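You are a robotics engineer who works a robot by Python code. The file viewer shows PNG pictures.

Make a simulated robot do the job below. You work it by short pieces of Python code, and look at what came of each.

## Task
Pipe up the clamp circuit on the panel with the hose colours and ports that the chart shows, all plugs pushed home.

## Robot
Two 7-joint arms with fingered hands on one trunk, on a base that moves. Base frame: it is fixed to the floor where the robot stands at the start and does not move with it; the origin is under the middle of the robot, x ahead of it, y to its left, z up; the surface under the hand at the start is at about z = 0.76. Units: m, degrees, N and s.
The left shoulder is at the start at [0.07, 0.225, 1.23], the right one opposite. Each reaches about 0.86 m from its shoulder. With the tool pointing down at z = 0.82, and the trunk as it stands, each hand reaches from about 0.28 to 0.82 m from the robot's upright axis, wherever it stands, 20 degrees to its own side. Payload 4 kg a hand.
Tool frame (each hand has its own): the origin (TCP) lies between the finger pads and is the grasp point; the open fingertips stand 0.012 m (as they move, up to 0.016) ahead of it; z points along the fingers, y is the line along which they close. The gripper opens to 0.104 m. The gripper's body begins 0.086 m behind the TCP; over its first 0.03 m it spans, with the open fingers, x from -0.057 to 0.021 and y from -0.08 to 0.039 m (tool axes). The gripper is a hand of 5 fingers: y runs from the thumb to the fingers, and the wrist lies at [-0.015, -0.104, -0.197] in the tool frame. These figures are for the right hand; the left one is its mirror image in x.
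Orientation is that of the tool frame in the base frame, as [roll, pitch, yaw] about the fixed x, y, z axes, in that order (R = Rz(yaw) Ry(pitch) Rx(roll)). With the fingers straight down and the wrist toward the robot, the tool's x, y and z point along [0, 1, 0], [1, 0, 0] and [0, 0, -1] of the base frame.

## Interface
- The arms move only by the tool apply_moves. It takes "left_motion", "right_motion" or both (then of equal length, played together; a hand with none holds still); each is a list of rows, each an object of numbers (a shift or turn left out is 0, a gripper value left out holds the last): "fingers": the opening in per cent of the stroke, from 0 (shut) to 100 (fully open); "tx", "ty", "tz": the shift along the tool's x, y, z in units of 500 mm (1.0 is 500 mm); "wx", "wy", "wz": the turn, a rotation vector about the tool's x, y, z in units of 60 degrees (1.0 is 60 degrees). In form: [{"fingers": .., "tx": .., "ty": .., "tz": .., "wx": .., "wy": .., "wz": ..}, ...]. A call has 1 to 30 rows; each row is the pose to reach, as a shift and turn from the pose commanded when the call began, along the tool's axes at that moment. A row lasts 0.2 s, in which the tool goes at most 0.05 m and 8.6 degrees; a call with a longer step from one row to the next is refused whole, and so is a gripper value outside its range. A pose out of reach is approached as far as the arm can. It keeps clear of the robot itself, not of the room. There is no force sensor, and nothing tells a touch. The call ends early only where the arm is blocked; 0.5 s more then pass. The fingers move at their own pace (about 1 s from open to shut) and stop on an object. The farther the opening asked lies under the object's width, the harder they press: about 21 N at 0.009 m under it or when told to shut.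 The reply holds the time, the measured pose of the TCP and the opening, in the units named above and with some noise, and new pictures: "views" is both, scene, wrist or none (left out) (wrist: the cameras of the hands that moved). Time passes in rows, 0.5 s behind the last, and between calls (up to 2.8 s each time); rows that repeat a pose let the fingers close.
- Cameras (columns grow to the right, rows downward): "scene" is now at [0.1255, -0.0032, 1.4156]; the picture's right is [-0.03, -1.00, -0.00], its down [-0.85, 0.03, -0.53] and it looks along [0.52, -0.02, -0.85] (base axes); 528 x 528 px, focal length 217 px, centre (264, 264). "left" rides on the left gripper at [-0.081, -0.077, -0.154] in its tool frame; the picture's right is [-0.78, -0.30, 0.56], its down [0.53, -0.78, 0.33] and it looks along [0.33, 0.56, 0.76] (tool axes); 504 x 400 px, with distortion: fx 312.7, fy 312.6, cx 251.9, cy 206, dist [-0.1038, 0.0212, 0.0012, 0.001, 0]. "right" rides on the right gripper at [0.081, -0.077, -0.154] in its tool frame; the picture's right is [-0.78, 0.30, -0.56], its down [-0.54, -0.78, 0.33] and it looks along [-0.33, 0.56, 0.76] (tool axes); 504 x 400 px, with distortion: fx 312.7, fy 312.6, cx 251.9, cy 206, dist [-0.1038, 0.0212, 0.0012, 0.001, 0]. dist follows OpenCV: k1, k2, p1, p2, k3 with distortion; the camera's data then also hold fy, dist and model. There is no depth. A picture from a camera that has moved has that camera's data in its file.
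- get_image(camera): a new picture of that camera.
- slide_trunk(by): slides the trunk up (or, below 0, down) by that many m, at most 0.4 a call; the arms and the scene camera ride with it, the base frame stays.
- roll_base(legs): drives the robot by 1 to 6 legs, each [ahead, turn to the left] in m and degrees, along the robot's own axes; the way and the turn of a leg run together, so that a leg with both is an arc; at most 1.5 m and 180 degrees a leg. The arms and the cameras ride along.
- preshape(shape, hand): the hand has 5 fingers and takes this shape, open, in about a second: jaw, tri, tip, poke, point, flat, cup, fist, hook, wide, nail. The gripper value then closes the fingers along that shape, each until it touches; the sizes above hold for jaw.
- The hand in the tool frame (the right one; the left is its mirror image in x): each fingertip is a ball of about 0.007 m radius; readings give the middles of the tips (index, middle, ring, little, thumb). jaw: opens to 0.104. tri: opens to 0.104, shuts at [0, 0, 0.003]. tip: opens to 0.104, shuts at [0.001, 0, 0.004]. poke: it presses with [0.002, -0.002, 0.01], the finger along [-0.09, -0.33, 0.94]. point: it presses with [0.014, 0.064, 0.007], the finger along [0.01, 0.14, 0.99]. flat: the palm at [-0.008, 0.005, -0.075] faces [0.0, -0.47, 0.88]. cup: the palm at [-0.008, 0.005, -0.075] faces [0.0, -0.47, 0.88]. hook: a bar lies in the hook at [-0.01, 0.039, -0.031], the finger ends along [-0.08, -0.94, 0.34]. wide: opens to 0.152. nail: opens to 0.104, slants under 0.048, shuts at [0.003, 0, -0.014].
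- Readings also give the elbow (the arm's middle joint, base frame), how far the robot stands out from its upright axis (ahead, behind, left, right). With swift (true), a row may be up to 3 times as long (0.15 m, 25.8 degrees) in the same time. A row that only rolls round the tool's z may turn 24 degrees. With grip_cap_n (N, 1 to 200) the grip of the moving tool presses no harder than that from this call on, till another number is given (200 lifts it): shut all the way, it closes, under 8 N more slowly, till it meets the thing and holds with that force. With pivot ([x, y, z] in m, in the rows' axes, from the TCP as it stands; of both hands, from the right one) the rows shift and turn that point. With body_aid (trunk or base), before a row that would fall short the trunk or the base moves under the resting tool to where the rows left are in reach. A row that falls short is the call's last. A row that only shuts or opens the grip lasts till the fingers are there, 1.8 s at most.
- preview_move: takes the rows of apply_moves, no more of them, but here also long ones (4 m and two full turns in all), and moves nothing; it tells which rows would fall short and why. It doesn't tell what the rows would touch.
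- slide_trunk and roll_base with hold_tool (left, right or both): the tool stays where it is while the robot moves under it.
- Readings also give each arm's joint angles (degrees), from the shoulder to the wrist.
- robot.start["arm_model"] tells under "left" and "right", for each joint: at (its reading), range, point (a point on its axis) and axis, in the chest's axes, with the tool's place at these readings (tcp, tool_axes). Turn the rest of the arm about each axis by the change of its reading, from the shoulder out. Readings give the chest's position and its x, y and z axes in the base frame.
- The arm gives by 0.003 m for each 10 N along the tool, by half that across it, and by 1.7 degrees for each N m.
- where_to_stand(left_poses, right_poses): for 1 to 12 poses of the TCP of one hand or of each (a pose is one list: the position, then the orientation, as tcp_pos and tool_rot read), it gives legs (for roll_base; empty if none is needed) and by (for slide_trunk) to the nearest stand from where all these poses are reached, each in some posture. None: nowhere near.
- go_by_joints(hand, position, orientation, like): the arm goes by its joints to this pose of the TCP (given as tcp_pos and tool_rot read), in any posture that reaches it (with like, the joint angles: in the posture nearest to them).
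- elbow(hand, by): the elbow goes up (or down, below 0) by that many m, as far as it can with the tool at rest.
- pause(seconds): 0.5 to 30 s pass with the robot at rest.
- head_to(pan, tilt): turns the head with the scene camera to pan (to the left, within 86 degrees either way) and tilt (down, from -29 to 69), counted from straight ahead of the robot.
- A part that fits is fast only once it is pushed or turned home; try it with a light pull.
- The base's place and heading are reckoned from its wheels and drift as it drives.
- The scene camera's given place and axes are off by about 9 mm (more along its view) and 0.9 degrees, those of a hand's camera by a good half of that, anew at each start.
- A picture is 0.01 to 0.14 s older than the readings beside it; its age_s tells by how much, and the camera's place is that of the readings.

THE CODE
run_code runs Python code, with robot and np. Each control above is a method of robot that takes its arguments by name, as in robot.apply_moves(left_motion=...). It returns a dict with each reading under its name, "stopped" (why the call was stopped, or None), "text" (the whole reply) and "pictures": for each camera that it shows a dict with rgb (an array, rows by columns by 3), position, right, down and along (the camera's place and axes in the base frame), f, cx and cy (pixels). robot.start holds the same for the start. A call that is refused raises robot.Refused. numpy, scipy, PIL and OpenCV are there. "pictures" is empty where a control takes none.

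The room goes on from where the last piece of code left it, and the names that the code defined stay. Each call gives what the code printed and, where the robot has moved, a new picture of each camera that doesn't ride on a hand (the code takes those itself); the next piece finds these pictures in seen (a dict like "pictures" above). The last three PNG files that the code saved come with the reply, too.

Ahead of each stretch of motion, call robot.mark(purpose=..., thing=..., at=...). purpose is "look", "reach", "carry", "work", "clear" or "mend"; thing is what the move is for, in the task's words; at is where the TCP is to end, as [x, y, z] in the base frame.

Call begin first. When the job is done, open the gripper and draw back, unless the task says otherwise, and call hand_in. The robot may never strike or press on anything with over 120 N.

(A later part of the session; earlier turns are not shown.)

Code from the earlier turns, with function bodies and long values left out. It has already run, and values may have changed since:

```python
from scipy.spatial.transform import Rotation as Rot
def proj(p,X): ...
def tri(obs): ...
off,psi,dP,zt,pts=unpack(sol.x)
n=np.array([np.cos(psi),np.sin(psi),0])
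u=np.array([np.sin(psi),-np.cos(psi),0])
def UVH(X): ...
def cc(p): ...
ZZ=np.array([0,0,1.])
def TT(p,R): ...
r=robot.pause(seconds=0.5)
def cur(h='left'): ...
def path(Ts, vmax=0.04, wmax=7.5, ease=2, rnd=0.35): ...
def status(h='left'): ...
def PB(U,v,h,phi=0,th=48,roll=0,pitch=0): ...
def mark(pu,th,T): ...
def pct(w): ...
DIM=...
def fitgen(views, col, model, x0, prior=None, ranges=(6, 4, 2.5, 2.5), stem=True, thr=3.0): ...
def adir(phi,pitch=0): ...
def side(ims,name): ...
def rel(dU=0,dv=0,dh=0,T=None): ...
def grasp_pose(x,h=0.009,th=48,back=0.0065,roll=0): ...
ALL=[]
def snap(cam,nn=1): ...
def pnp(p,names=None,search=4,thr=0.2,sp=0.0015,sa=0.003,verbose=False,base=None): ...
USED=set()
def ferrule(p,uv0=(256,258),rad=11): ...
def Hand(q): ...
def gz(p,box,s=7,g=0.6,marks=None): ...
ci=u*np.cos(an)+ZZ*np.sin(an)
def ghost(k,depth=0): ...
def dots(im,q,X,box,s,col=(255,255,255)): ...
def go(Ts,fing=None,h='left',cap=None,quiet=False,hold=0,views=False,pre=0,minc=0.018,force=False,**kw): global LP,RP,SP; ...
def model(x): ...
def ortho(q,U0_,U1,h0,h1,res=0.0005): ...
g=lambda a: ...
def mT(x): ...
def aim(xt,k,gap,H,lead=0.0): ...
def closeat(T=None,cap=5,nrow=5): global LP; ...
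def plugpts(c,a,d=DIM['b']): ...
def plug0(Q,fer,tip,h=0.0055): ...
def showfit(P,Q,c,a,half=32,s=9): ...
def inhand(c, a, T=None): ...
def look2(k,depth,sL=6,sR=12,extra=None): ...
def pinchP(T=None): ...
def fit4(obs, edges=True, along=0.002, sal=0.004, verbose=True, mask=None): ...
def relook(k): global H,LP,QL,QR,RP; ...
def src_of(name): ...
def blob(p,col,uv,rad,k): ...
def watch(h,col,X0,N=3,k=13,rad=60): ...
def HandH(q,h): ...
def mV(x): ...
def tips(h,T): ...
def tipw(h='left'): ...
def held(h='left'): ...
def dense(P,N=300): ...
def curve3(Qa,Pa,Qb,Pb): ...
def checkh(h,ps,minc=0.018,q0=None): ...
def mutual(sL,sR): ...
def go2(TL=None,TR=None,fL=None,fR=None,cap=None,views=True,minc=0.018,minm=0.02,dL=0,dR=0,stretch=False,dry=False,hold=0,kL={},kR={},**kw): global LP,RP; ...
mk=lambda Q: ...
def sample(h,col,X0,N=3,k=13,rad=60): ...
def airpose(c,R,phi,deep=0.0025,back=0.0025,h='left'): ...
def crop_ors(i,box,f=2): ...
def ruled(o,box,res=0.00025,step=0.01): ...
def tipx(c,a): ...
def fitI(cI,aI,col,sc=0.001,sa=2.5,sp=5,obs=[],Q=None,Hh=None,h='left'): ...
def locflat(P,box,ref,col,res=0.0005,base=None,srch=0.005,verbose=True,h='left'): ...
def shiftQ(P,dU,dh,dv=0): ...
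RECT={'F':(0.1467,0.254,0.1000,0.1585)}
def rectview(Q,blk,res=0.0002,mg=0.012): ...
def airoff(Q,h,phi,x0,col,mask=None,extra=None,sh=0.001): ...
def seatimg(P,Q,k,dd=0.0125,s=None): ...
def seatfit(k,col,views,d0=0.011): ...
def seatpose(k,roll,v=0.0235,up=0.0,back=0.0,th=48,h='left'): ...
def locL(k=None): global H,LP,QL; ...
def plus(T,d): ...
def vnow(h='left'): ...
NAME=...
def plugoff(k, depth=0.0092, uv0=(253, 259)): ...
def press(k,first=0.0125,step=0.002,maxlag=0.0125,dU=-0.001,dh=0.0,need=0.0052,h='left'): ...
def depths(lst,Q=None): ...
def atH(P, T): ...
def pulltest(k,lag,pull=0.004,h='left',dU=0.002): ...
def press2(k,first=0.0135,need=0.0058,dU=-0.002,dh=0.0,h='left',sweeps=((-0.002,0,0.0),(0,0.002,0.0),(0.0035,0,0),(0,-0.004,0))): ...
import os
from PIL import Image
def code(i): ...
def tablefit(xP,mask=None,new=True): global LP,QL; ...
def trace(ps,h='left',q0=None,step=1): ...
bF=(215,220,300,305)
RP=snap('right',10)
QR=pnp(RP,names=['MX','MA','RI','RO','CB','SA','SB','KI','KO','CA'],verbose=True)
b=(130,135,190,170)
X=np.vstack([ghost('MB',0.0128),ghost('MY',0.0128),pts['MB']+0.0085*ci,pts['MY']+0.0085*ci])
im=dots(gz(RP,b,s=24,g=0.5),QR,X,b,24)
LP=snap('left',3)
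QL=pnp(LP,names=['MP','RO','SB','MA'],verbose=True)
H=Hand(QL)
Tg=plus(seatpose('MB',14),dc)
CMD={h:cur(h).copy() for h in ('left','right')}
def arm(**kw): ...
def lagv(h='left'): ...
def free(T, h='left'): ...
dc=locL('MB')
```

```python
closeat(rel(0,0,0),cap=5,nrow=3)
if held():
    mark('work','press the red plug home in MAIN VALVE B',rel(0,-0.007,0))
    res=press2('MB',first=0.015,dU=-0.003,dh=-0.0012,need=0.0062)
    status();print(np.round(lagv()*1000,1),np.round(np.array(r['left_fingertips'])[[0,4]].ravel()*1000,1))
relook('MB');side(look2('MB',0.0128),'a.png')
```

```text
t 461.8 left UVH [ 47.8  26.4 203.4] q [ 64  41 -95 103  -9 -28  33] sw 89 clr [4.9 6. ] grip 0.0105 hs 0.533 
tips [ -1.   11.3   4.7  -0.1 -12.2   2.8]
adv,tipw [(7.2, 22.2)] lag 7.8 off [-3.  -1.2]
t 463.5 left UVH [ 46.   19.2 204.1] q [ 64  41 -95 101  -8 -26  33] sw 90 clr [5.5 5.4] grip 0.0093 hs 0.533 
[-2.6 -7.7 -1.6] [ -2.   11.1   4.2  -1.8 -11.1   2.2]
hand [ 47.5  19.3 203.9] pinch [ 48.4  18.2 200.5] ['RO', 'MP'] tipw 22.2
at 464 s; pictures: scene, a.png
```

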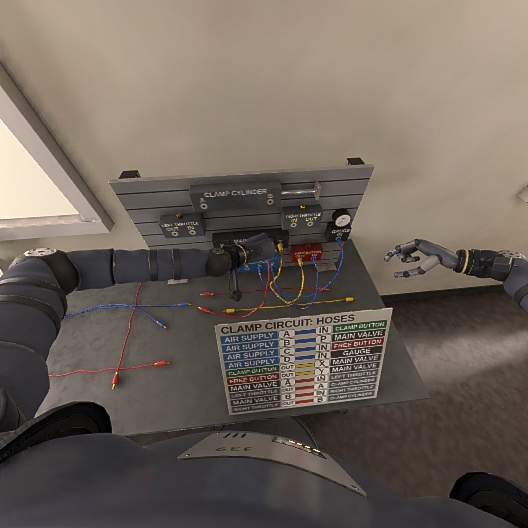

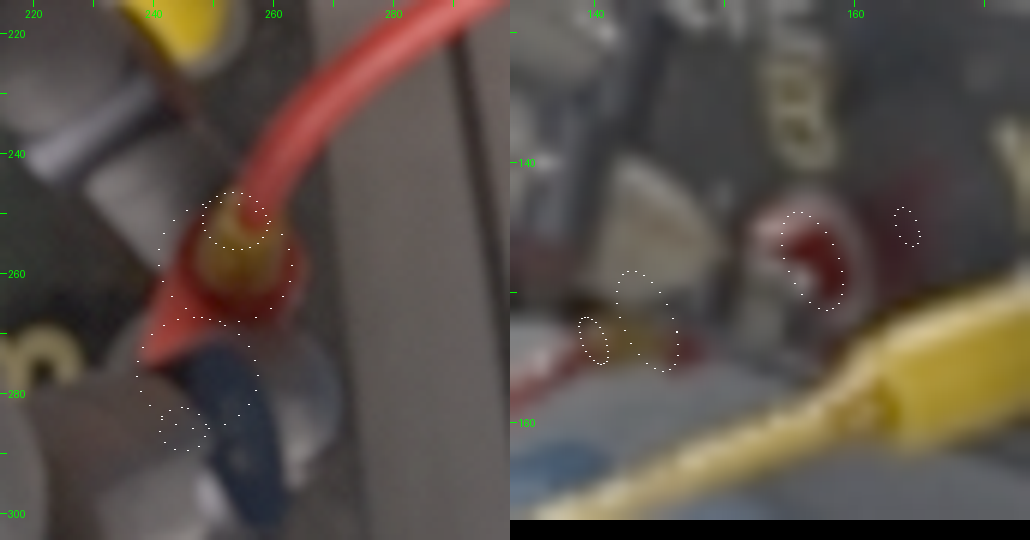

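```python
def pull2(k,pull=0.006,h='left'):
    mark('work','light pull on the plug in '+NAME[k],rel(0,0.003,0,cur(h)));v0=vnow(h)
    go([free(rel(-0.001,pull,0,cur(h)),h)],h=h,views=True,vmax=0.006,cap=7,fing=0,quiet=True,force=True)
    print('came back',round((vnow(h)-v0)*1000,1),'lag',np.round(lagv(h)*1000,1),'tips',np.round(np.array(r[h+'_fingertips'])[[0,4]].ravel()*1000,1))
pull2('MB',0.008)
relook('MB');side(look2('MB',0.0128),'a.png')
SP=snap('scene',6);QS=cc(SP)
gz(SP,(150,270,290,340),s=10).save('b.png');os.remove('t.png')
```

```text
came back 4.6 lag [-0.7  3.4 -0.8] tips [ -1.5  11.7   3.8   0.8 -11.    3.4]
hand [ 46.6  22.6 204.3] pinch [ 47.6  20.1 201.8] ['RO', 'MP'] tipw 22.7
at 465 s; pictures: scene, a.png, b.png
```

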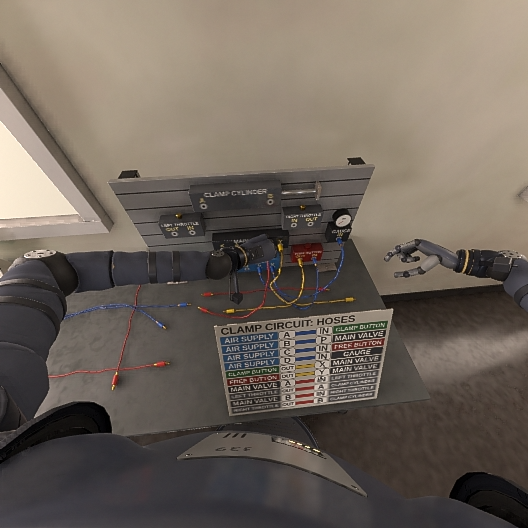

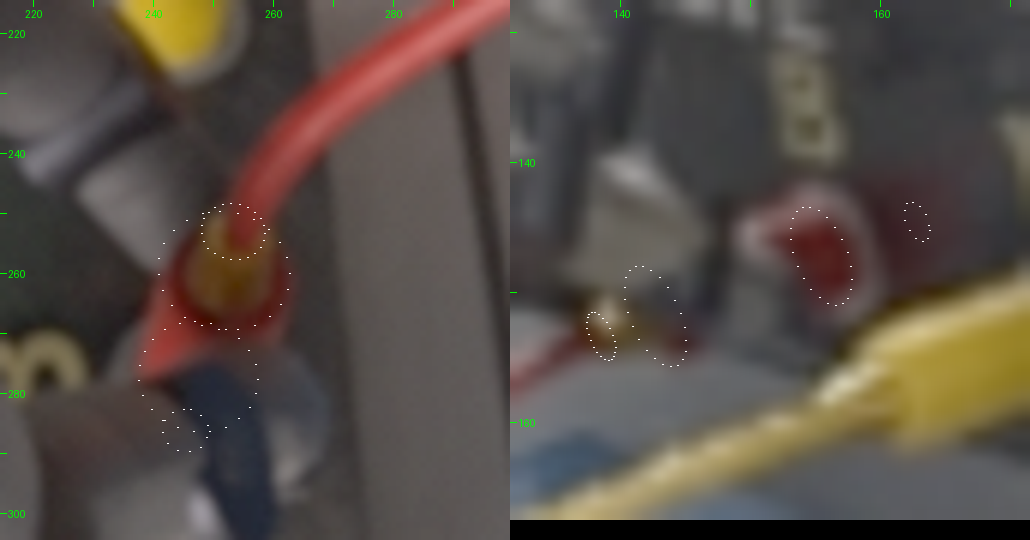

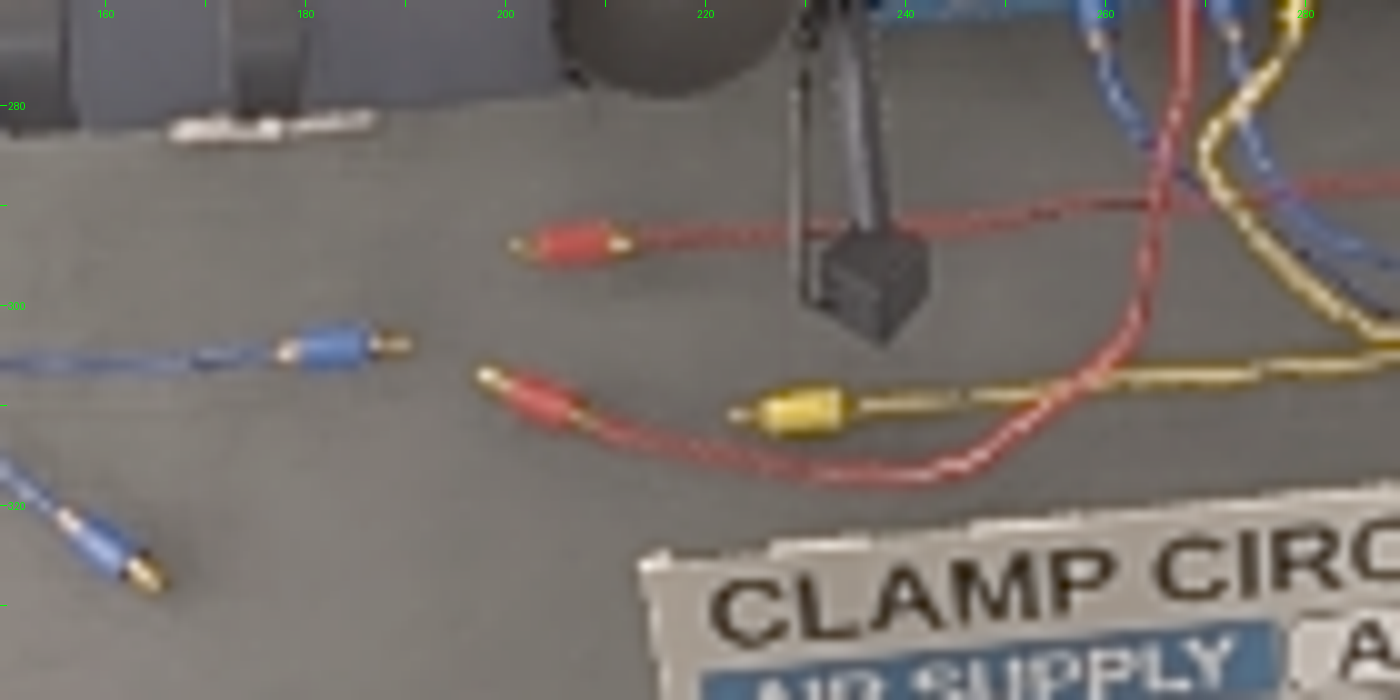

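```python
USED.add('MB')
xP,L_=plug0(QS,(207.7,311.3),(197.5,306.3));print(xP,L_)
xP[0]-=0.001
Tg=grasp_pose(xP,h=0.0052,back=0.0052);Th=rel(0,0,0.042,Tg)
way=[rel(-0.004,0.014,0.03),PB(-0.08,0.055,0.24,2,48,8),PB(-0.22,0.07,0.17,25,48,0),PB(-0.23,0.095,0.08,48,48,0),Th]
s=trace(path([cur()]+way+[Tg]))
```

```text
[-0.1944  0.1103 58.0063] 0.04620291843942294
0 [ 42  29 216] True [ 65  43 -95 105  -7 -29  32] [4.2 6.4] 89
1 [ 24  38 231] True [ 68  46 -97 110  -5 -31  31] [3.2 7.4] 91
2 [-14  46 237] True [ 69  52 -98 115  -3 -31  29] [2.6 8.2] 94
3 [-52  51 238] True [  70   58 -100  118   -3  -29   28] [3.6 8.8] 96
4 [-90  56 232] True [  70   63 -101  121   -3  -30   27] [5.2 9.5] 98
5 [-125   60  217] True [  67   67 -101  122   -6  -34   29] [ 6.4 10.2] 99
6 [-160   64  200] True [  64   69 -100  122   -9  -38   32] [ 7.6 10.8] 101
7 [-194   68  182] True [  60   70 -101  122  -12  -43   35] [ 8.8 11.3] 103
8 [-217   74  157] True [  56   69 -101  121  -15  -50   40] [ 8.7 11.9] 104
9 [-224   81  129] True [  52   65 -101  118  -17  -58   45] [ 7.3 12.6] 103
10 [-226   89  101] True [  49   60 -100  114  -18  -67   50] [ 6.  13.2] 101
11 [-217   99   74] True [  45   53 -100  110  -17  -75   54] [ 5.  13.8] 96
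12 [-198  110   43] True [ 42  45 -98 103 -16 -82  57] [ 2.5 14.5] 89
13 [-192  113   18] True [ 40  41 -99  98 -16 -82  59] [ 2.8 14.7] 88
14 [-191  113    5] True [ 39  40 -99  95 -17 -81  61] [ 3.3 14.7] 88
at 465 s; pictures: none, as the robot has not moved
```

```python
way=[rel(-0.004,0.014,0.03),PB(-0.08,0.053,0.24,2,48,8),PB(-0.22,0.07,0.17,25,48,0),PB(-0.23,0.095,0.08,48,48,0),rel(-0.003,-0.003,0,Th)]
mark('reach','other plug of the red hose',Tg)
go([free(T) for T in way],fing=pct(0.023),pre=2,views=True,cap=5)
x1,i1=tablefit(xP)
RP=snap('right',5);QR=pnp(RP);i2=seatimg(RP,QR,'MB',0.0128);depths([('MB','r'),('MY','y'),('G','b'),('FO','y'),('SD','b'),('SC','b')])
side([i1,i2],'a.png')
```

```text
t 469.5 left UVH [-193.1  108.2   48.4] q [  44   44 -100  103  -14  -84   58] sw 89 clr [ 1.8 14.3] grip 0.0225 hs 0.533 
   err [0.1 1.5 0.5] tips [  0.4  18.9   3.8  -0.4 -20.3   3.4]
fit [-0.1939  0.1089 60.9225] sd [0.0002 0.0001 0.6388] rms 0.25 inhand [ -2.4  -0.4 -41. ]
MB depth 12.9 +- 0.4 [ 0.7 -0.9] rms 0.23
MY depth 12.8 +- 0.5 [ 0.9 -2.7] rms 0.28
G depth 12.9 +- 0.5 [-0.8 -0.1] rms 0.29
FO depth 12.0 +- 0.5 [-0.1 -3.9] rms 0.26
SD depth 10.8 +- 0.4 [-0.  -0.5] rms 0.51
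SC depth 10.9 +- 0.4 [-0.2 -0.4] rms 0.35
at 469 s; pictures: scene, a.png
```

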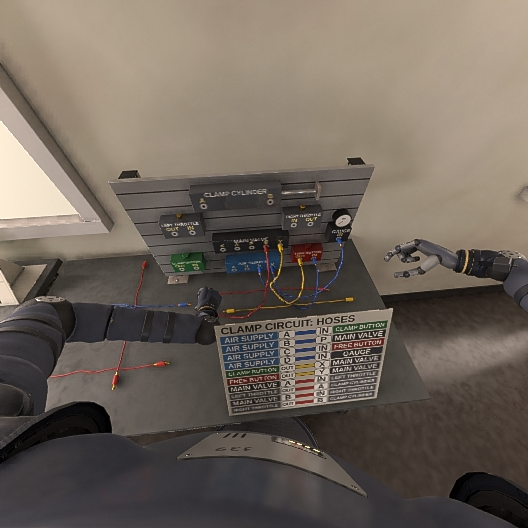

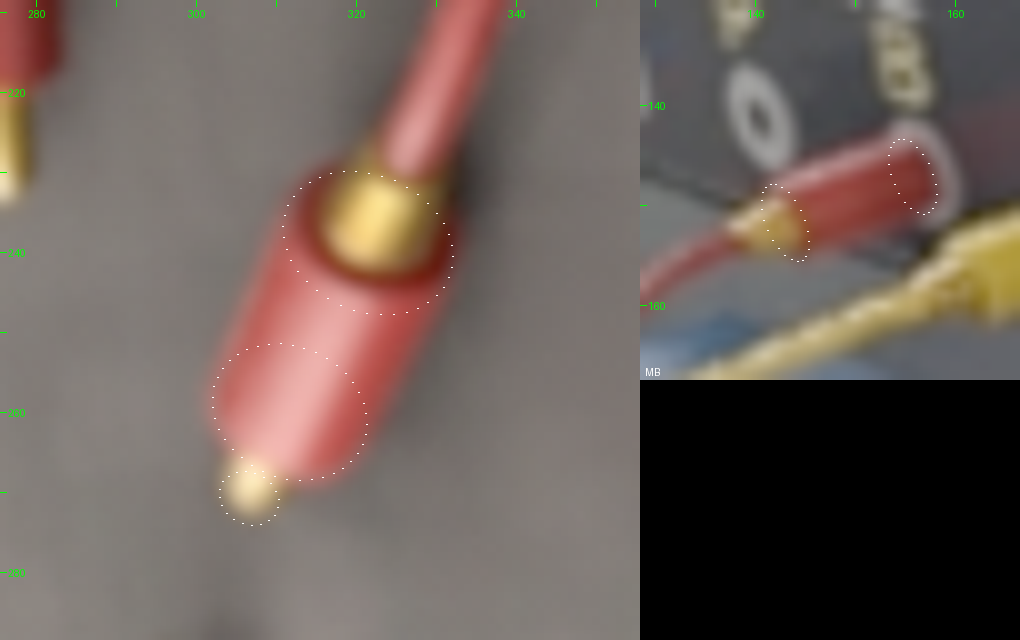

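```python
Tg=grasp_pose(x1,h=0.0055,back=0.0052)
go([free(rel(0,0,0.02,Tg)),free(Tg)],views=True,vmax=0.015,minc=0.012)
LP=snap('left',2);QL=cc(LP);c,a,d=model(x1);print(inhand(c,a),ferrule(LP,(255,259),7),np.round(lagv()*1000,1))
showfit(LP,QL,c,a,half=40,s=8).save('a.png')
way=[rel(-0.003,-0.002,0.03),PB(-0.215,0.085,0.11,38,48,0),PB(-0.16,0.06,0.21,8,48,3,3),PB(-0.03,0.056,0.28,0,48,5,0),PB(0.08,0.055,0.297,0,48,6,-3),PB(0.133,0.052,0.292,-3,48,6,-4)]
s=trace(path([cur()]+way))
```

```text
t 470.9 left UVH [-189.   110.4    9. ] q [ 40  38 -98  94 -15 -83  61] sw 87 clr [ 3.1 14.3] grip 0.0226 hs 0.533 
   err [-0.6  0.7  2.3] tips [ -0.5  17.8   4.2   1.  -20.    3.7]
[ 1.9  0.1 -1.6] (array([255.6466, 259.6651]), np.float64(153.63722943722945)) [-0.2  1.1 -3.5]
0 [-191  109   21] True [ 41  40 -98  97 -14 -84  60] [ 2.7 14.2] 87
1 [-195  105   46] True [ 43  44 -99 102 -14 -83  57] [ 2.3 14. ] 89
2 [-203   98   72] True [  47   50 -100  108  -16  -77   54] [ 3.8 13.7] 94
3 [-209   90   94] True [  50   56 -102  113  -17  -69   50] [ 4.9 13.3] 99
4 [-208   84  117] True [  53   61 -103  116  -18  -62   47] [ 5.9 12.9] 102
5 [-198   78  140] True [  56   64 -103  118  -19  -54   44] [ 6.9 12.5] 103
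6 [-186   72  163] True [  59   67 -103  120  -18  -47   40] [ 7.8 12. ] 104
7 [-172   66  186] True [  63   69 -103  121  -17  -39   36] [ 8.8 11.3] 104
8 [-150   61  212] True [  68   70 -104  122  -11  -32   30] [ 8.8 10.6] 103
9 [-118   59  232] True [  73   67 -105  122   -4  -32   25] [ 7.1 10.1] 101
10 [-85  58 250] True [  77   62 -106  123    3  -33   22] [5.5 9.8] 99
11 [-52  57 267] True [  81   58 -106  122    9  -34   20] [5.  9.4] 98
12 [-16  56 280] True [  84   52 -106  120   13  -36   20] [5.4 9.1] 98
13 [ 21  56 288] True [  85   46 -105  118   16  -39   21] [6.3 8.9] 97
14 [ 58  55 293] True [  86   39 -104  114   19  -41   22] [7.  8.7] 97
15 [ 95  54 294] True [  86   33 -104  110   22  -41   22] [7.5 8.3] 97
16 [121  53 293] True [  86   29 -103  106   24  -40   21] [7.7 8. ] 97
17 [133  52 292] True [  86   27 -104  104   25  -40   21] [7.8 7.9] 97
at 471 s; pictures: scene, a.png
```

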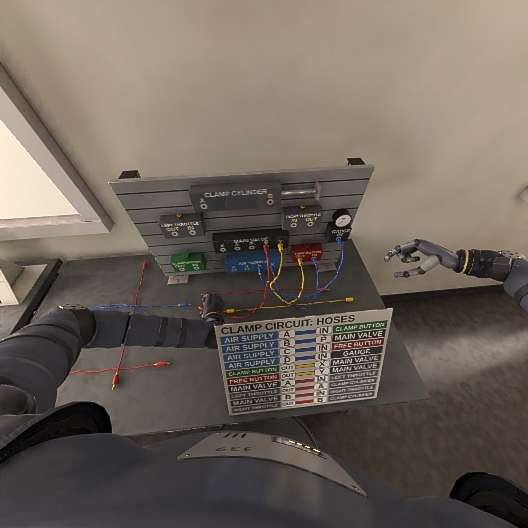

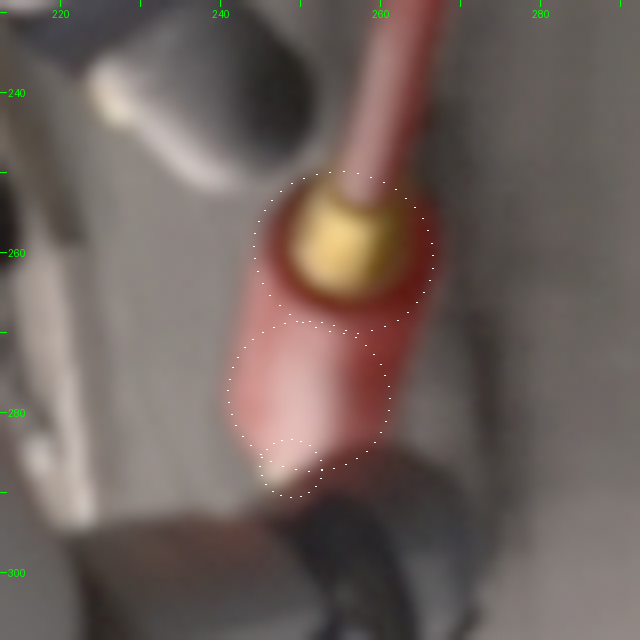

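```python
closeat(rel(0,0,0.0015),cap=5,nrow=4);t_grip=r['time'];print(tipw(),np.round(lagv()*1000,1));i0=gz(LP,bF,s=5);os.remove('t.png')
if held():
    mark('carry','red hose plug to RIGHT THROTTLE IN',way[-1])
    go([free(T) for T in way],views=True,vmax=0.038,wmax=8,minc=0.012)
    relook('RI');print(r['time']-t_grip)
    side([i0]+look2('RI',-0.02),'a.png')
    side([Image.fromarray(g(LP['rgb'])).resize((756,600)),Image.fromarray(g(RP['rgb'])).resize((756,600))],'b.png')
```

```text
t 472.1 left UVH [-188.8  108.9    8.8] q [ 40  38 -98  94 -15 -83  61] sw 87 clr [ 3.1 14.2] grip 0.0088 hs 0.533 
tips [ -1.    9.6   3.8  -0.2 -12.8   4.1]
22.4 [-0.4  2.7 -1.8]
t 476.4 left UVH [133.4  48.9 293.8] q [  87   27 -104  104   25  -39   21] sw 98 clr [8.1 7.7] grip 0.0061 hs 0.536 
   err [ 0.  -0.4  0. ] tips [ -0.9  10.1   4.9  -0.3 -12.6   3.6]
hand [133.5  47.9 293.7] pinch [132.7  45.3 290.1] [] tipw 22.7
4.2999999999999545
at 476 s; pictures: scene, a.png, b.png
```

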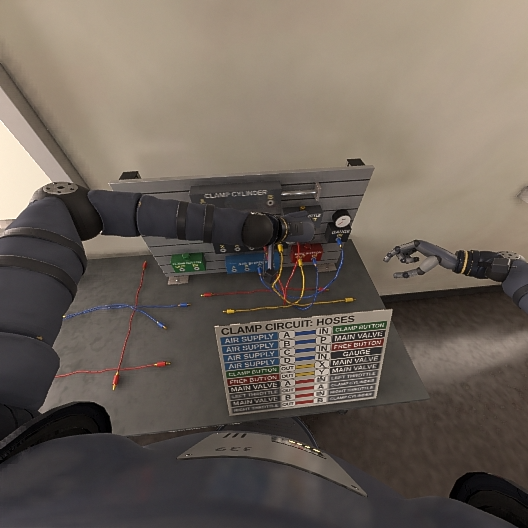

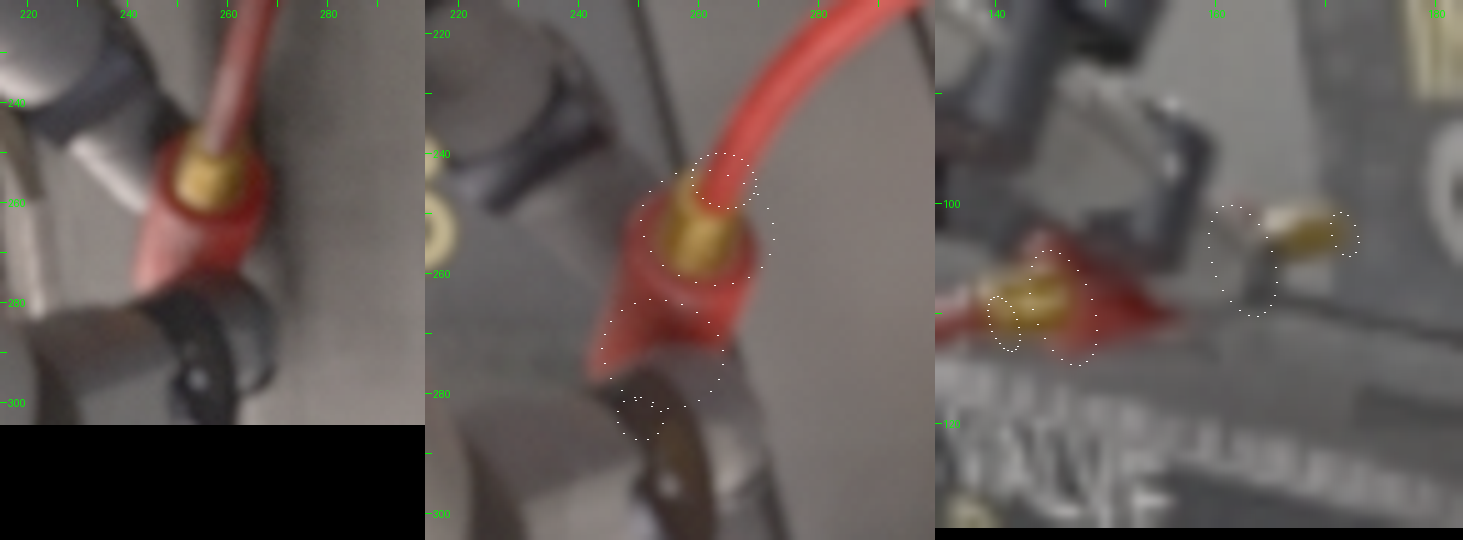

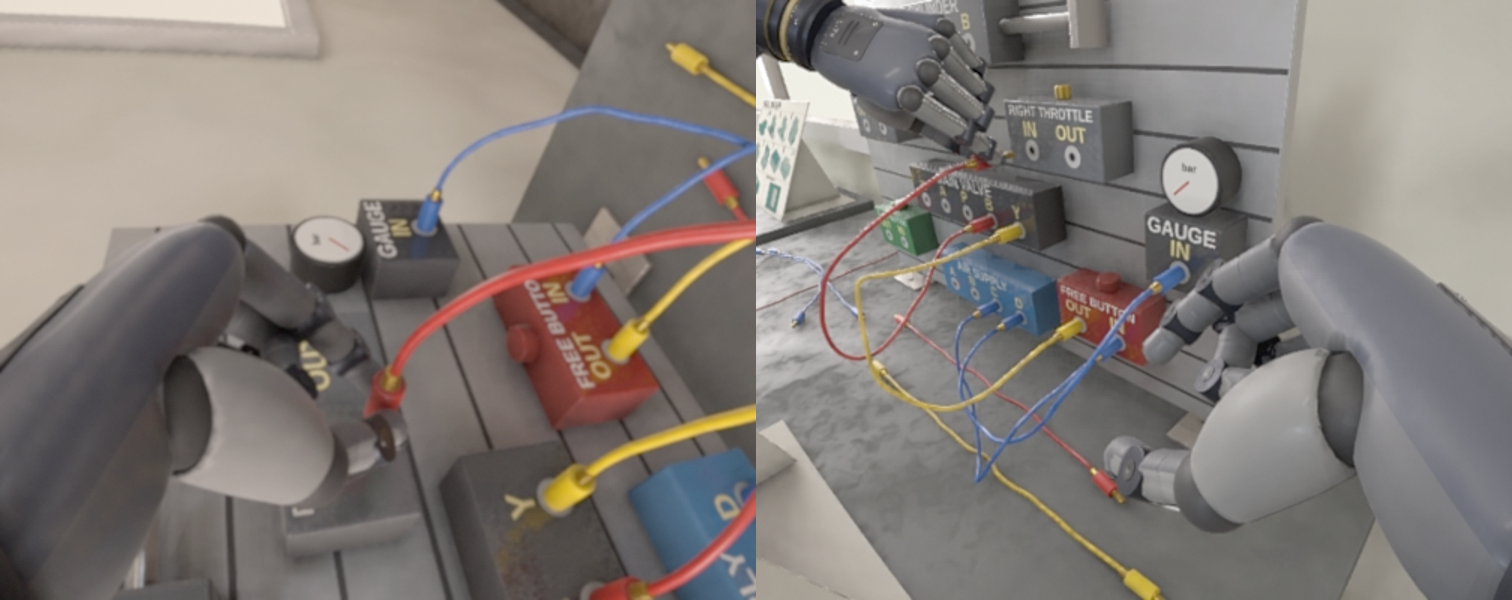

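```python
PCOL={'SD':'b','G':'b','SC':'b','FI':'b','FO':'y','MY':'y','MB':'r','RI':'r','RO':'r','CB':'r','SB':'b','MP':'b','SA':'b','KI':'b','KO':'y','MX':'y','MA':'r','LI':'r','LO':'r','CA':'r'}
def plugshift(Q,k,mask=None):
    def md(x):
        a=adir(x[2],x[3]);return pts[k]+u*x[0]+ZZ*x[1]+n*0.004+a*(0.0128-0.004-0.0148-0.01225),a,DIM['b']
    o=fitgen([(Q,mask,None)],PCOL[k],md,[0,0,0,-1],prior=lambda x:np.r_[x[2]/1.2,(x[3]+1.2)/1.2],ranges=(4,3,2,1.5),stem=False);return o[0],o[1],o[2]
Q0=cc(LP)
for k in ('MY','FO','FI','G','MB'):
    try:
        x,sd,rms=plugshift(Q0,k);print(k,np.round(x[:2]*1000,1),x[2:].round(1),np.round(sd[:2]*1000,1),round(rms,2))
    except Exception as e: print(k,e)
box=(0.09,0.23,0.255,0.345)
im=ruled(ortho(QR,*box,0.0002),box,0.0002);im2=ruled(ortho(Q0,*box,0.0002),box,0.0002);side([im,im2],'a.png')
```

```text
MY [-1.8  1.5] [-0.7 -1.6] [0.2 0.2] 0.31
FO [-2.7  1.8] [-1.2 -1.5] [0.3 0.3] 0.26
FI [-3.5  2.7] [-0.2 -0.9] [0.3 0.3] 0.3
G [-2.7  0.5] [-1.1  0. ] [0.5 0.3] 0.3
MB [-1.4  1. ] [ 0.4 -1.8] [0.2 0.4] 0.14
at 476 s; pictures: a.png
```

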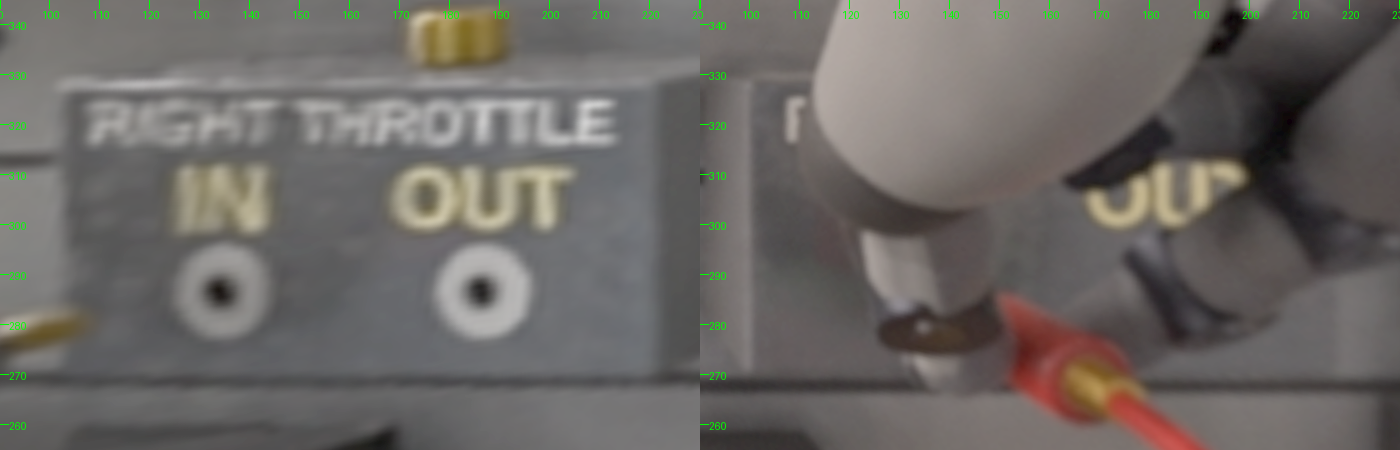

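```python
RECT['R']=(0.102,0.2215,0.2695,0.3285)
def locS(ks,P=None):
    P=LP if P is None else P;Q0=cc(P);xs=[];ws=[]
    for k in ks:
        try:
            x,sd,rms=plugshift(Q0,k)
            if rms<0.45: xs.append(x[:2]);ws.append(1/np.linalg.norm(pts[k]-Q0['position'])**4)
        except Exception: pass
    d=-np.average(xs,0,ws);print('camera shift',np.round(d*1000,1),np.round(np.array(xs)*1000,1).tolist());return shiftQ(P,d[0],d[1])
QL=shiftQ(LP,0.0017,-0.001);H=Hand(QL)
fL=(260,254.5);fR=(143.5,109);sR=(167,102.8)
xm,xe=fit4([(QL,0.0435,fL,0.8),(QR,0.0435,fR,0.5),(QR,0.0068,sR,0.4)],along=0.003)
xt=(xm+xe)/2;c,a,d=mT(xt);print(inhand(c,a,H),np.round(UVH(pts['RI'])*1000,1));i0=look2('RI',-0.022,extra=plugpts(c,a))
side(i0,'a.png')
```

```text
points [133.5  19.1 288.1] [-0.8  0. ] [ 0.  -0.7 -0.9 -0.1  1.4 -0.3 -1.7 -0.5 -1.  -0.8  0.4]
edges  [133.2  19.1 287.7] [ 0.2 -0.1] [ 0.3 -1.7 -0.3  0.4  1.3  0.4 -1.5 -0.6 -0.9 -1.2  0.4]
[-0.8 -1.2 -1.2] [134.2   0.  286.8]
at 476 s; pictures: a.png
```

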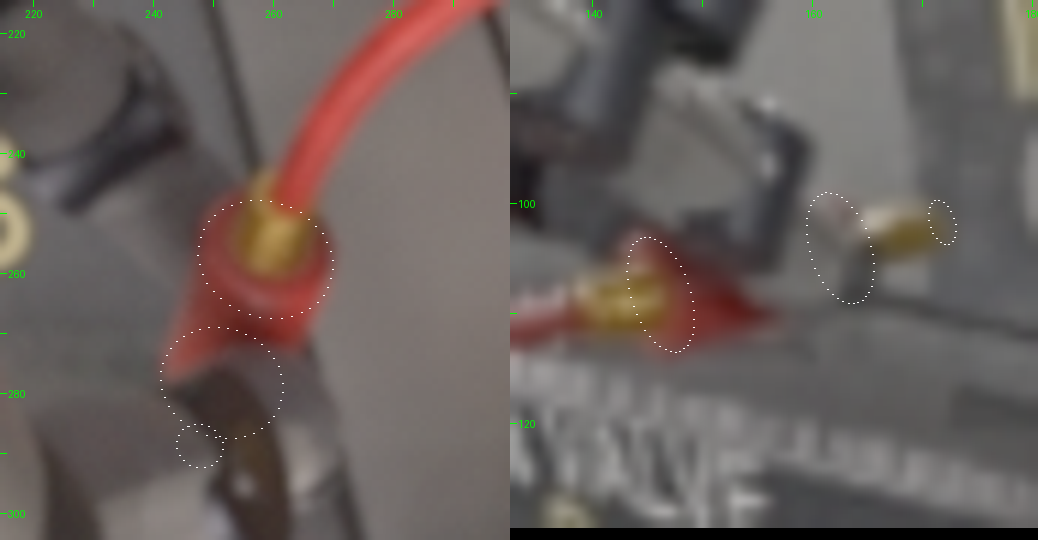

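```python
def relook2(k,ks):
    global RP,LP,QL,H,QR
    nm=[j for j in pts if j not in USED and j!=k]
    RP=snap('right',3);LP=snap('left',2);QR=pnp(RP,names=nm);QL=pnp(LP,names=nm)
    if not QL.get('f_'): QL=locS(ks)
    H=Hand(QL);print('hand',np.round(UVH(H[:3,3])*1000,1),'pinch',np.round(UVH(pinchP(H))*1000,1),list(QL.get('f_',[])),'tipw',tipw(),'lag',np.round(lagv()*1000,1))
T=aim(xt,'RI',0.0035,H)
go([T],views=True,vmax=0.008,wmax=4,minc=0.012)
relook2('RI',['MY','MB','G']);side(look2('RI',-0.0035)+[rectview(QL,'R',res=0.0003)],'a.png');print(r['time']-t_grip)
```

```text
t 477.7 left UVH [133.1  35.3 292.4] q [  87   27 -104  101   26  -37   20] sw 98 clr [8.9 6.2] grip 0.0061 hs 0.536 
   err [-1.3  1.9 -0.3] tips [ -0.9  10.1   4.9  -0.3 -12.6   3.6]
camera shift [ 2.5 -1.4] [[-2.6, 1.7], [-2.2, 1.3], [-3.7, 0.8]]
hand [135.6  33.3 292.1] pinch [134.8  30.8 288.5] [] tipw 22.7 lag [-0.9 -1.7 -0.4]
5.599999999999966
at 478 s; pictures: scene, a.png
```

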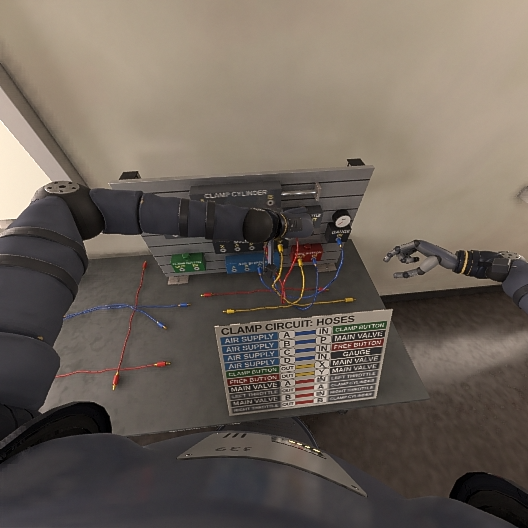

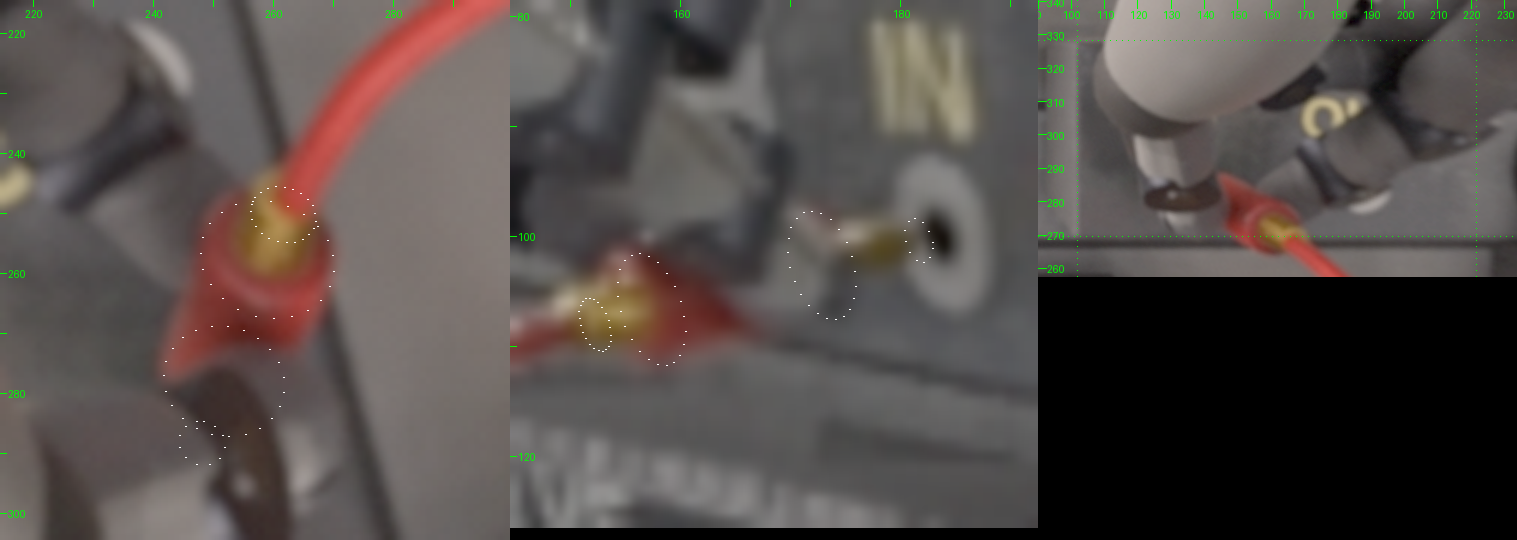

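```python
mark('work','push red plug into RIGHT THROTTLE IN',rel(0,-0.018,0))
go([rel(0.0,-0.0112,-0.0002)],views=True,vmax=0.004)
relook2('RI',['MY','MB','G']);side(look2('RI',0.006),'a.png');print(r['time']-t_grip)
```

```text
t 478.8 left UVH [133.9  24.7 291.2] q [  87   26 -105   98   27  -35   19] sw 99 clr [9.4 5.2] grip 0.006 hs 0.536 
   err [ 0.8  0.6 -1. ] tips [ -0.9  10.1   4.9  -0.3 -12.6   3.6]
camera shift [ 1.8 -1. ] [[-1.9, 1.2], [-1.4, 0.9], [-2.8, 0.5]]
hand [135.4  23.6 291.9] pinch [134.6  21.1 288.3] [] tipw 22.7 lag [-1.6 -2.4  0.5]
6.699999999999989
at 479 s; pictures: scene, a.png
```

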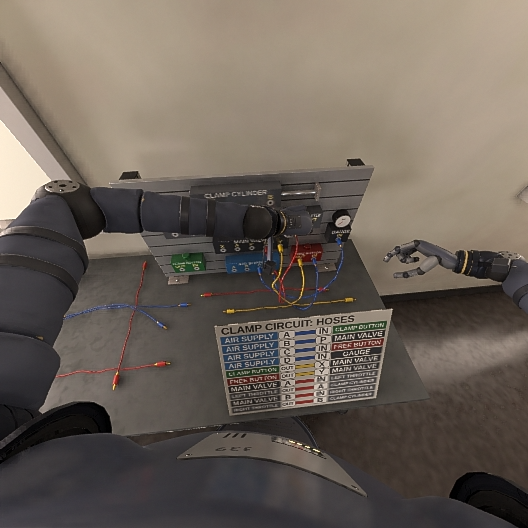

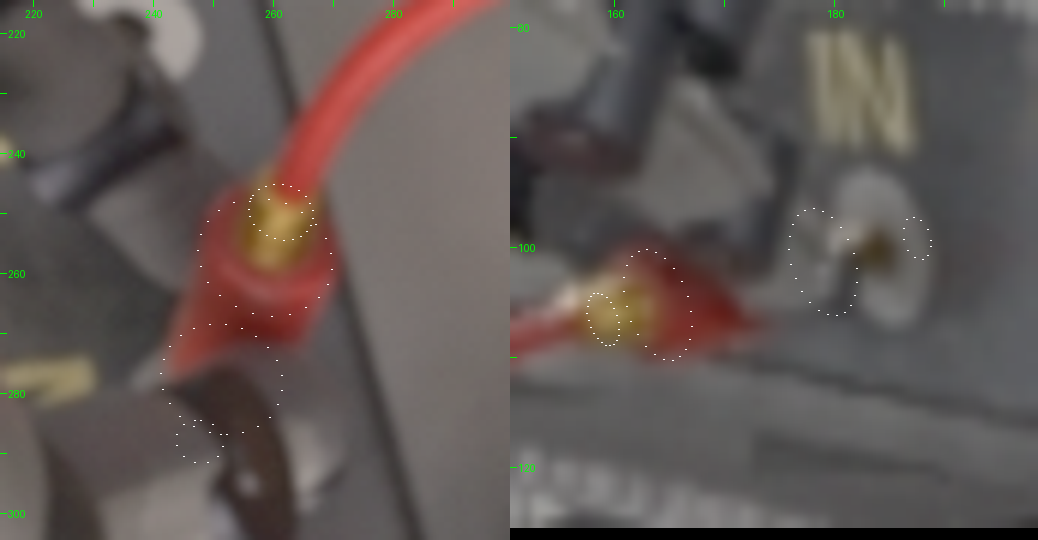

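```python
tp=np.array(r['left_fingertips']);print(tp);print(np.round(UVH(H[:3,3]+tp@H[:3,:3].T)*1000,1))
gz(RP,(110,30,230,130),s=9).save('a.png');os.remove('t.png')
```

```text
[[-0.0009  0.0101  0.0049]
 [ 0.0089 -0.0029 -0.0541]
 [ 0.0254 -0.0065 -0.0601]
 [ 0.0357 -0.0067 -0.067 ]
 [-0.0003 -0.0126  0.0036]]
[[146.   21.3 288.8]
 [126.5  54.2 336.6]
 [121.5  46.2 351.9]
 [120.2  43.5 363.9]
 [123.3  20.9 287.7]]
at 479 s; pictures: a.png
```

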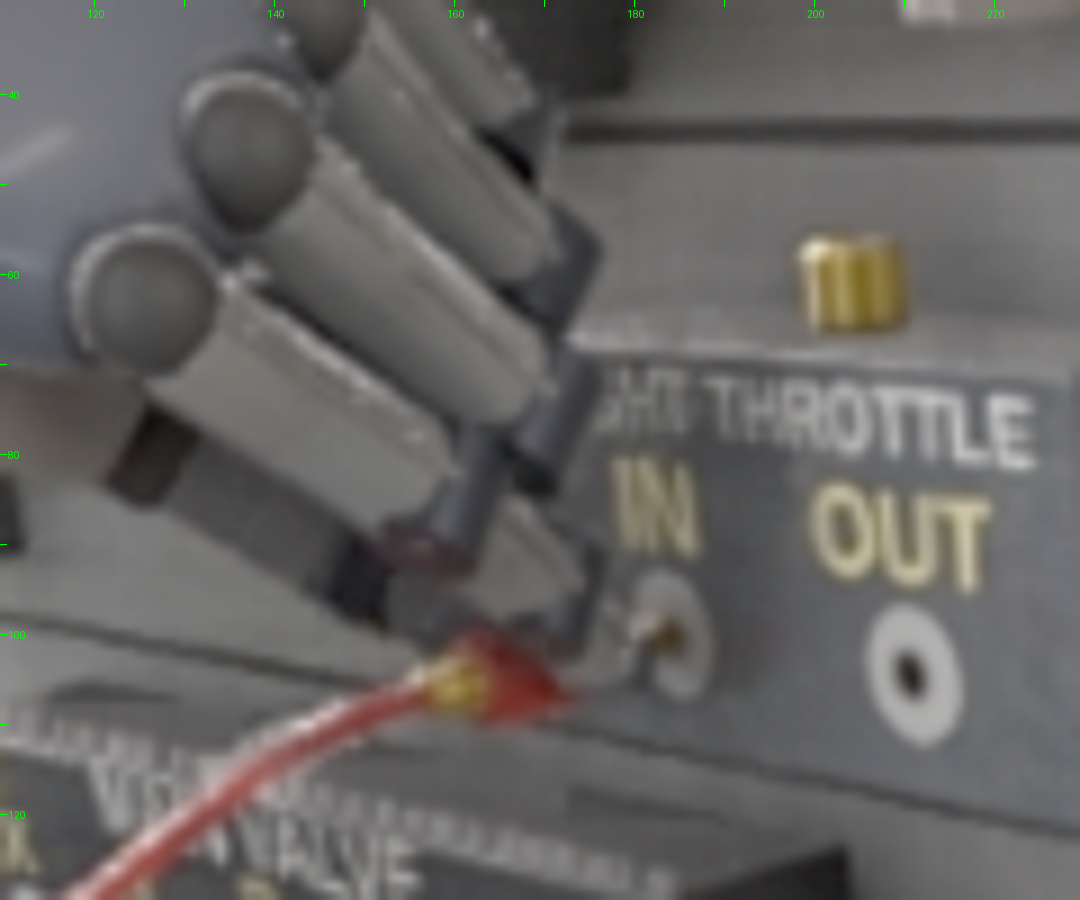

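```python
def press3(k,tofirst,lag=0.0115,dU=-0.002,dh=-0.003,h='left'):
    # tofirst: way left to the first stop
    v0=vnow(h);l0=lagv(h)[1];T0=cur(h)
    go([rel(0,-tofirst,0.25*dh,T0),rel(dU,-(tofirst+0.002+lag+min(l0,0)*0.5),dh,T0)],h=h,views=True,vmax=0.005,cap=200,fing=0,pre=1,quiet=True,ease=1,force=True,rnd=0.1)
    print('adv %.1f'%((v0-vnow(h))*1000),'lag',np.round(lagv(h)*1000,1),'at',np.round(UVH(cur(h)[:3,3])*1000,1),'tips',np.round(np.array(r[h+'_fingertips'])[[0,4]].ravel()*1000,1))
press3('RI',0.0038)
relook2('RI',['MY','MB','G']);side(look2('RI',0.0128),'a.png')
```

```text
adv 7.4 lag [ -3.6 -11.1  -3.9] at [133.9  17.3 292.6] tips [ -1.5   8.7   3.9  -2.2 -10.5   2.6]
camera shift [ 1.1 -1.8] [[-1.2, 2.0], [-0.6, 1.8], [-2.7, 1.5]]
hand [135.2  15.9 291.7] pinch [134.8  15.  288. ] [] tipw 19.2 lag [ -3.6 -11.1  -3.9]
at 481 s; pictures: scene, a.png
```

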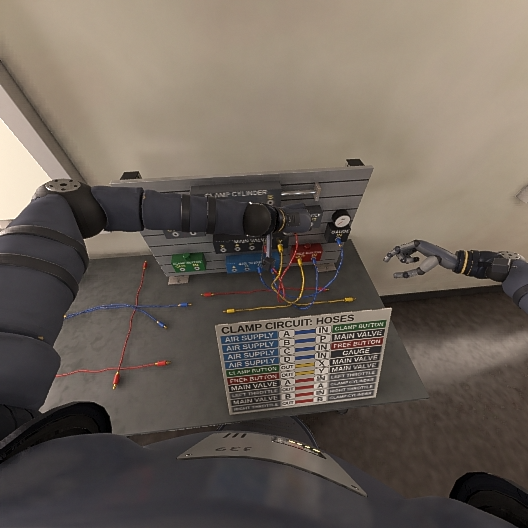

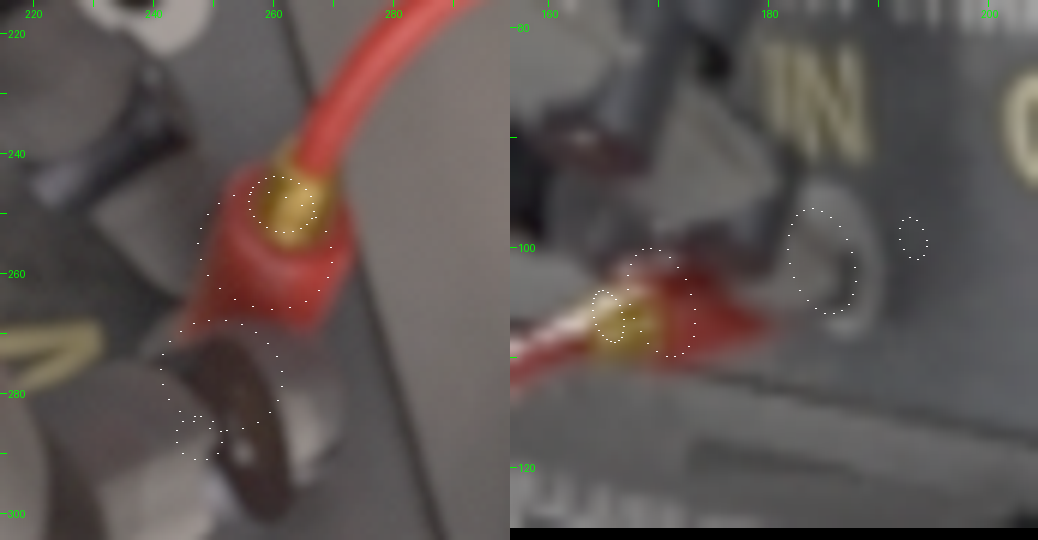

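```python
def ferL(P,uv,rad=6):
    I=P['rgb'].astype(float);G=np.clip(I[...,1]-I[...,2],0,None)/(I.max(2)+25);Y,X=np.mgrid[:400,:504];c=np.array(uv,float)
    for i in range(5):
        w=np.clip((G-0.04)/0.15,0,1)*(np.hypot(X-c[0],Y-c[1])<rad);c=np.array([(w*X).sum(),(w*Y).sum()])/w.sum()
    return c
a_=ferL(LP,(263,249),8);b_=ferL(RP,(167,107),5);X,e=tri([(QL,a_),(QR,b_)]);print(a_,b_,np.round((UVH(X)-UVH(pts['RI']))*1000,1),np.round(e,4))
pl=[p for p in ALL if abs(p['t']-478.8)<0.1];print([p['cam'] for p in pl])
L0=[p for p in pl if p['cam']=='left'][-1];R0=[p for p in pl if p['cam']=='right'][-1];q0=shiftQ(L0,0.0018,-0.001);q1=pnp(R0)
a_=ferL(L0,(260,253),8);b_=ferL(R0,(160,106),5);X,e=tri([(q0,a_),(q1,b_)]);print(a_,b_,np.round((UVH(X)-UVH(pts['RI']))*1000,1),np.round(e,4))
```

```text
[263.8131 248.7094] [166.8819 107.2526] [ 0.7 32.7 -1.7] [0.0002 0.0002]
['left', 'right', 'left']
[260.4598 252.6789] [160.2061 105.8715] [-0.4 38.7  0.2] [0.0001 0.0001]
at 481 s; pictures: none, as the robot has not moved
```

```python
def ferpos(k,uvL=(260,253),d0=0.012):
    a_=ferL(LP,uvL,8);b_=ferL(RP,proj(QR,pts[k]+n*(d0-0.0435)),4.5);X,e=tri([(QL,a_),(QR,b_)]);o=(UVH(X)-UVH(pts[k]))*1000
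    print('ferrule dU %.1f dh %.1f depth %.1f'%(o[0],o[2],43.5-o[1]),a_.round(1),b_.round(1),np.round(np.array(e)*1000,1));return o
v0=vnow()
go([rel(-0.0012,-0.0005,0.0018)],views=True,vmax=0.0012,fing=0,quiet=True,ease=0,force=True);print((v0-vnow())*1000)
relook2('RI',['MY','MB','G']);ferpos('RI',(263,249));side(look2('RI',0.0128),'a.png')
```

```text
5.369331397186428
hand [133.9  12.3 293.1] pinch [134.6  11.1 289.1] ['RO'] tipw 19.7 lag [-4.2 -6.2 -3.3]
ferrule dU -0.2 dh -1.2 depth 15.1 [263.8 248.8] [167.8 106. ] [0.4 0.4]
at 481 s; pictures: scene, a.png
```

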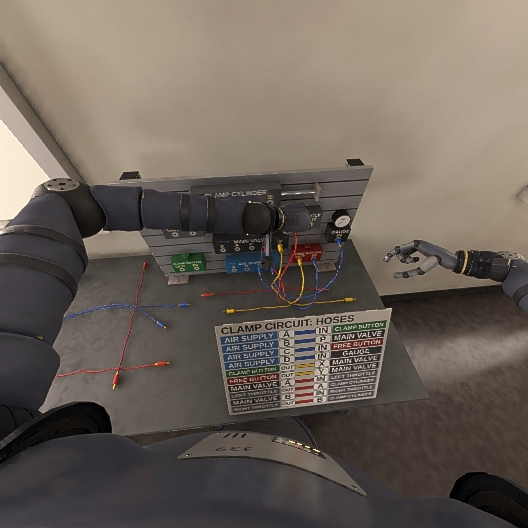

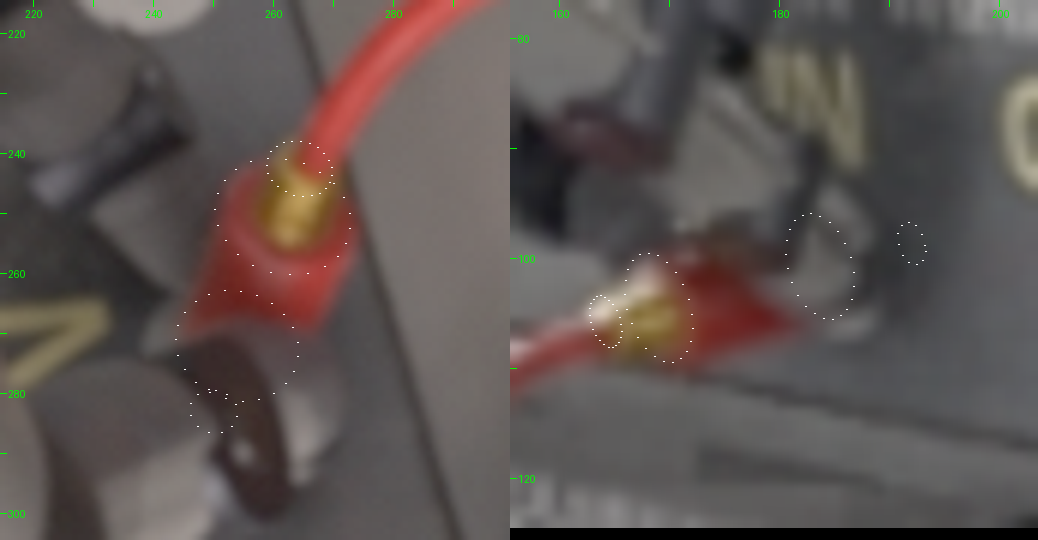

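```python
pull2('RI',0.007)
relook2('RI',['MY','MB','G']);ferpos('RI',(263,252));side(look2('RI',0.0128),'a.png')
USED.add('RI')
RP=snap('right',4);SP=snap('scene',4)
Image.fromarray(g(RP['rgb'])).resize((1008,800),Image.BICUBIC).save('b.png')
```

```text
came back 4.6 lag [-0.7  2.4  0. ] tips [ -0.7   8.9   5.1   1.3 -12.    3.6]
hand [134.2  15.2 294.3] pinch [133.1  11.9 291.2] ['RO'] tipw 20.9 lag [-0.7  2.4  0. ]
ferrule dU -1.6 dh -0.2 depth 15.0 [263.9 254.1] [165.7 104.6] [0.3 0.3]
at 483 s; pictures: scene, a.png, b.png
```

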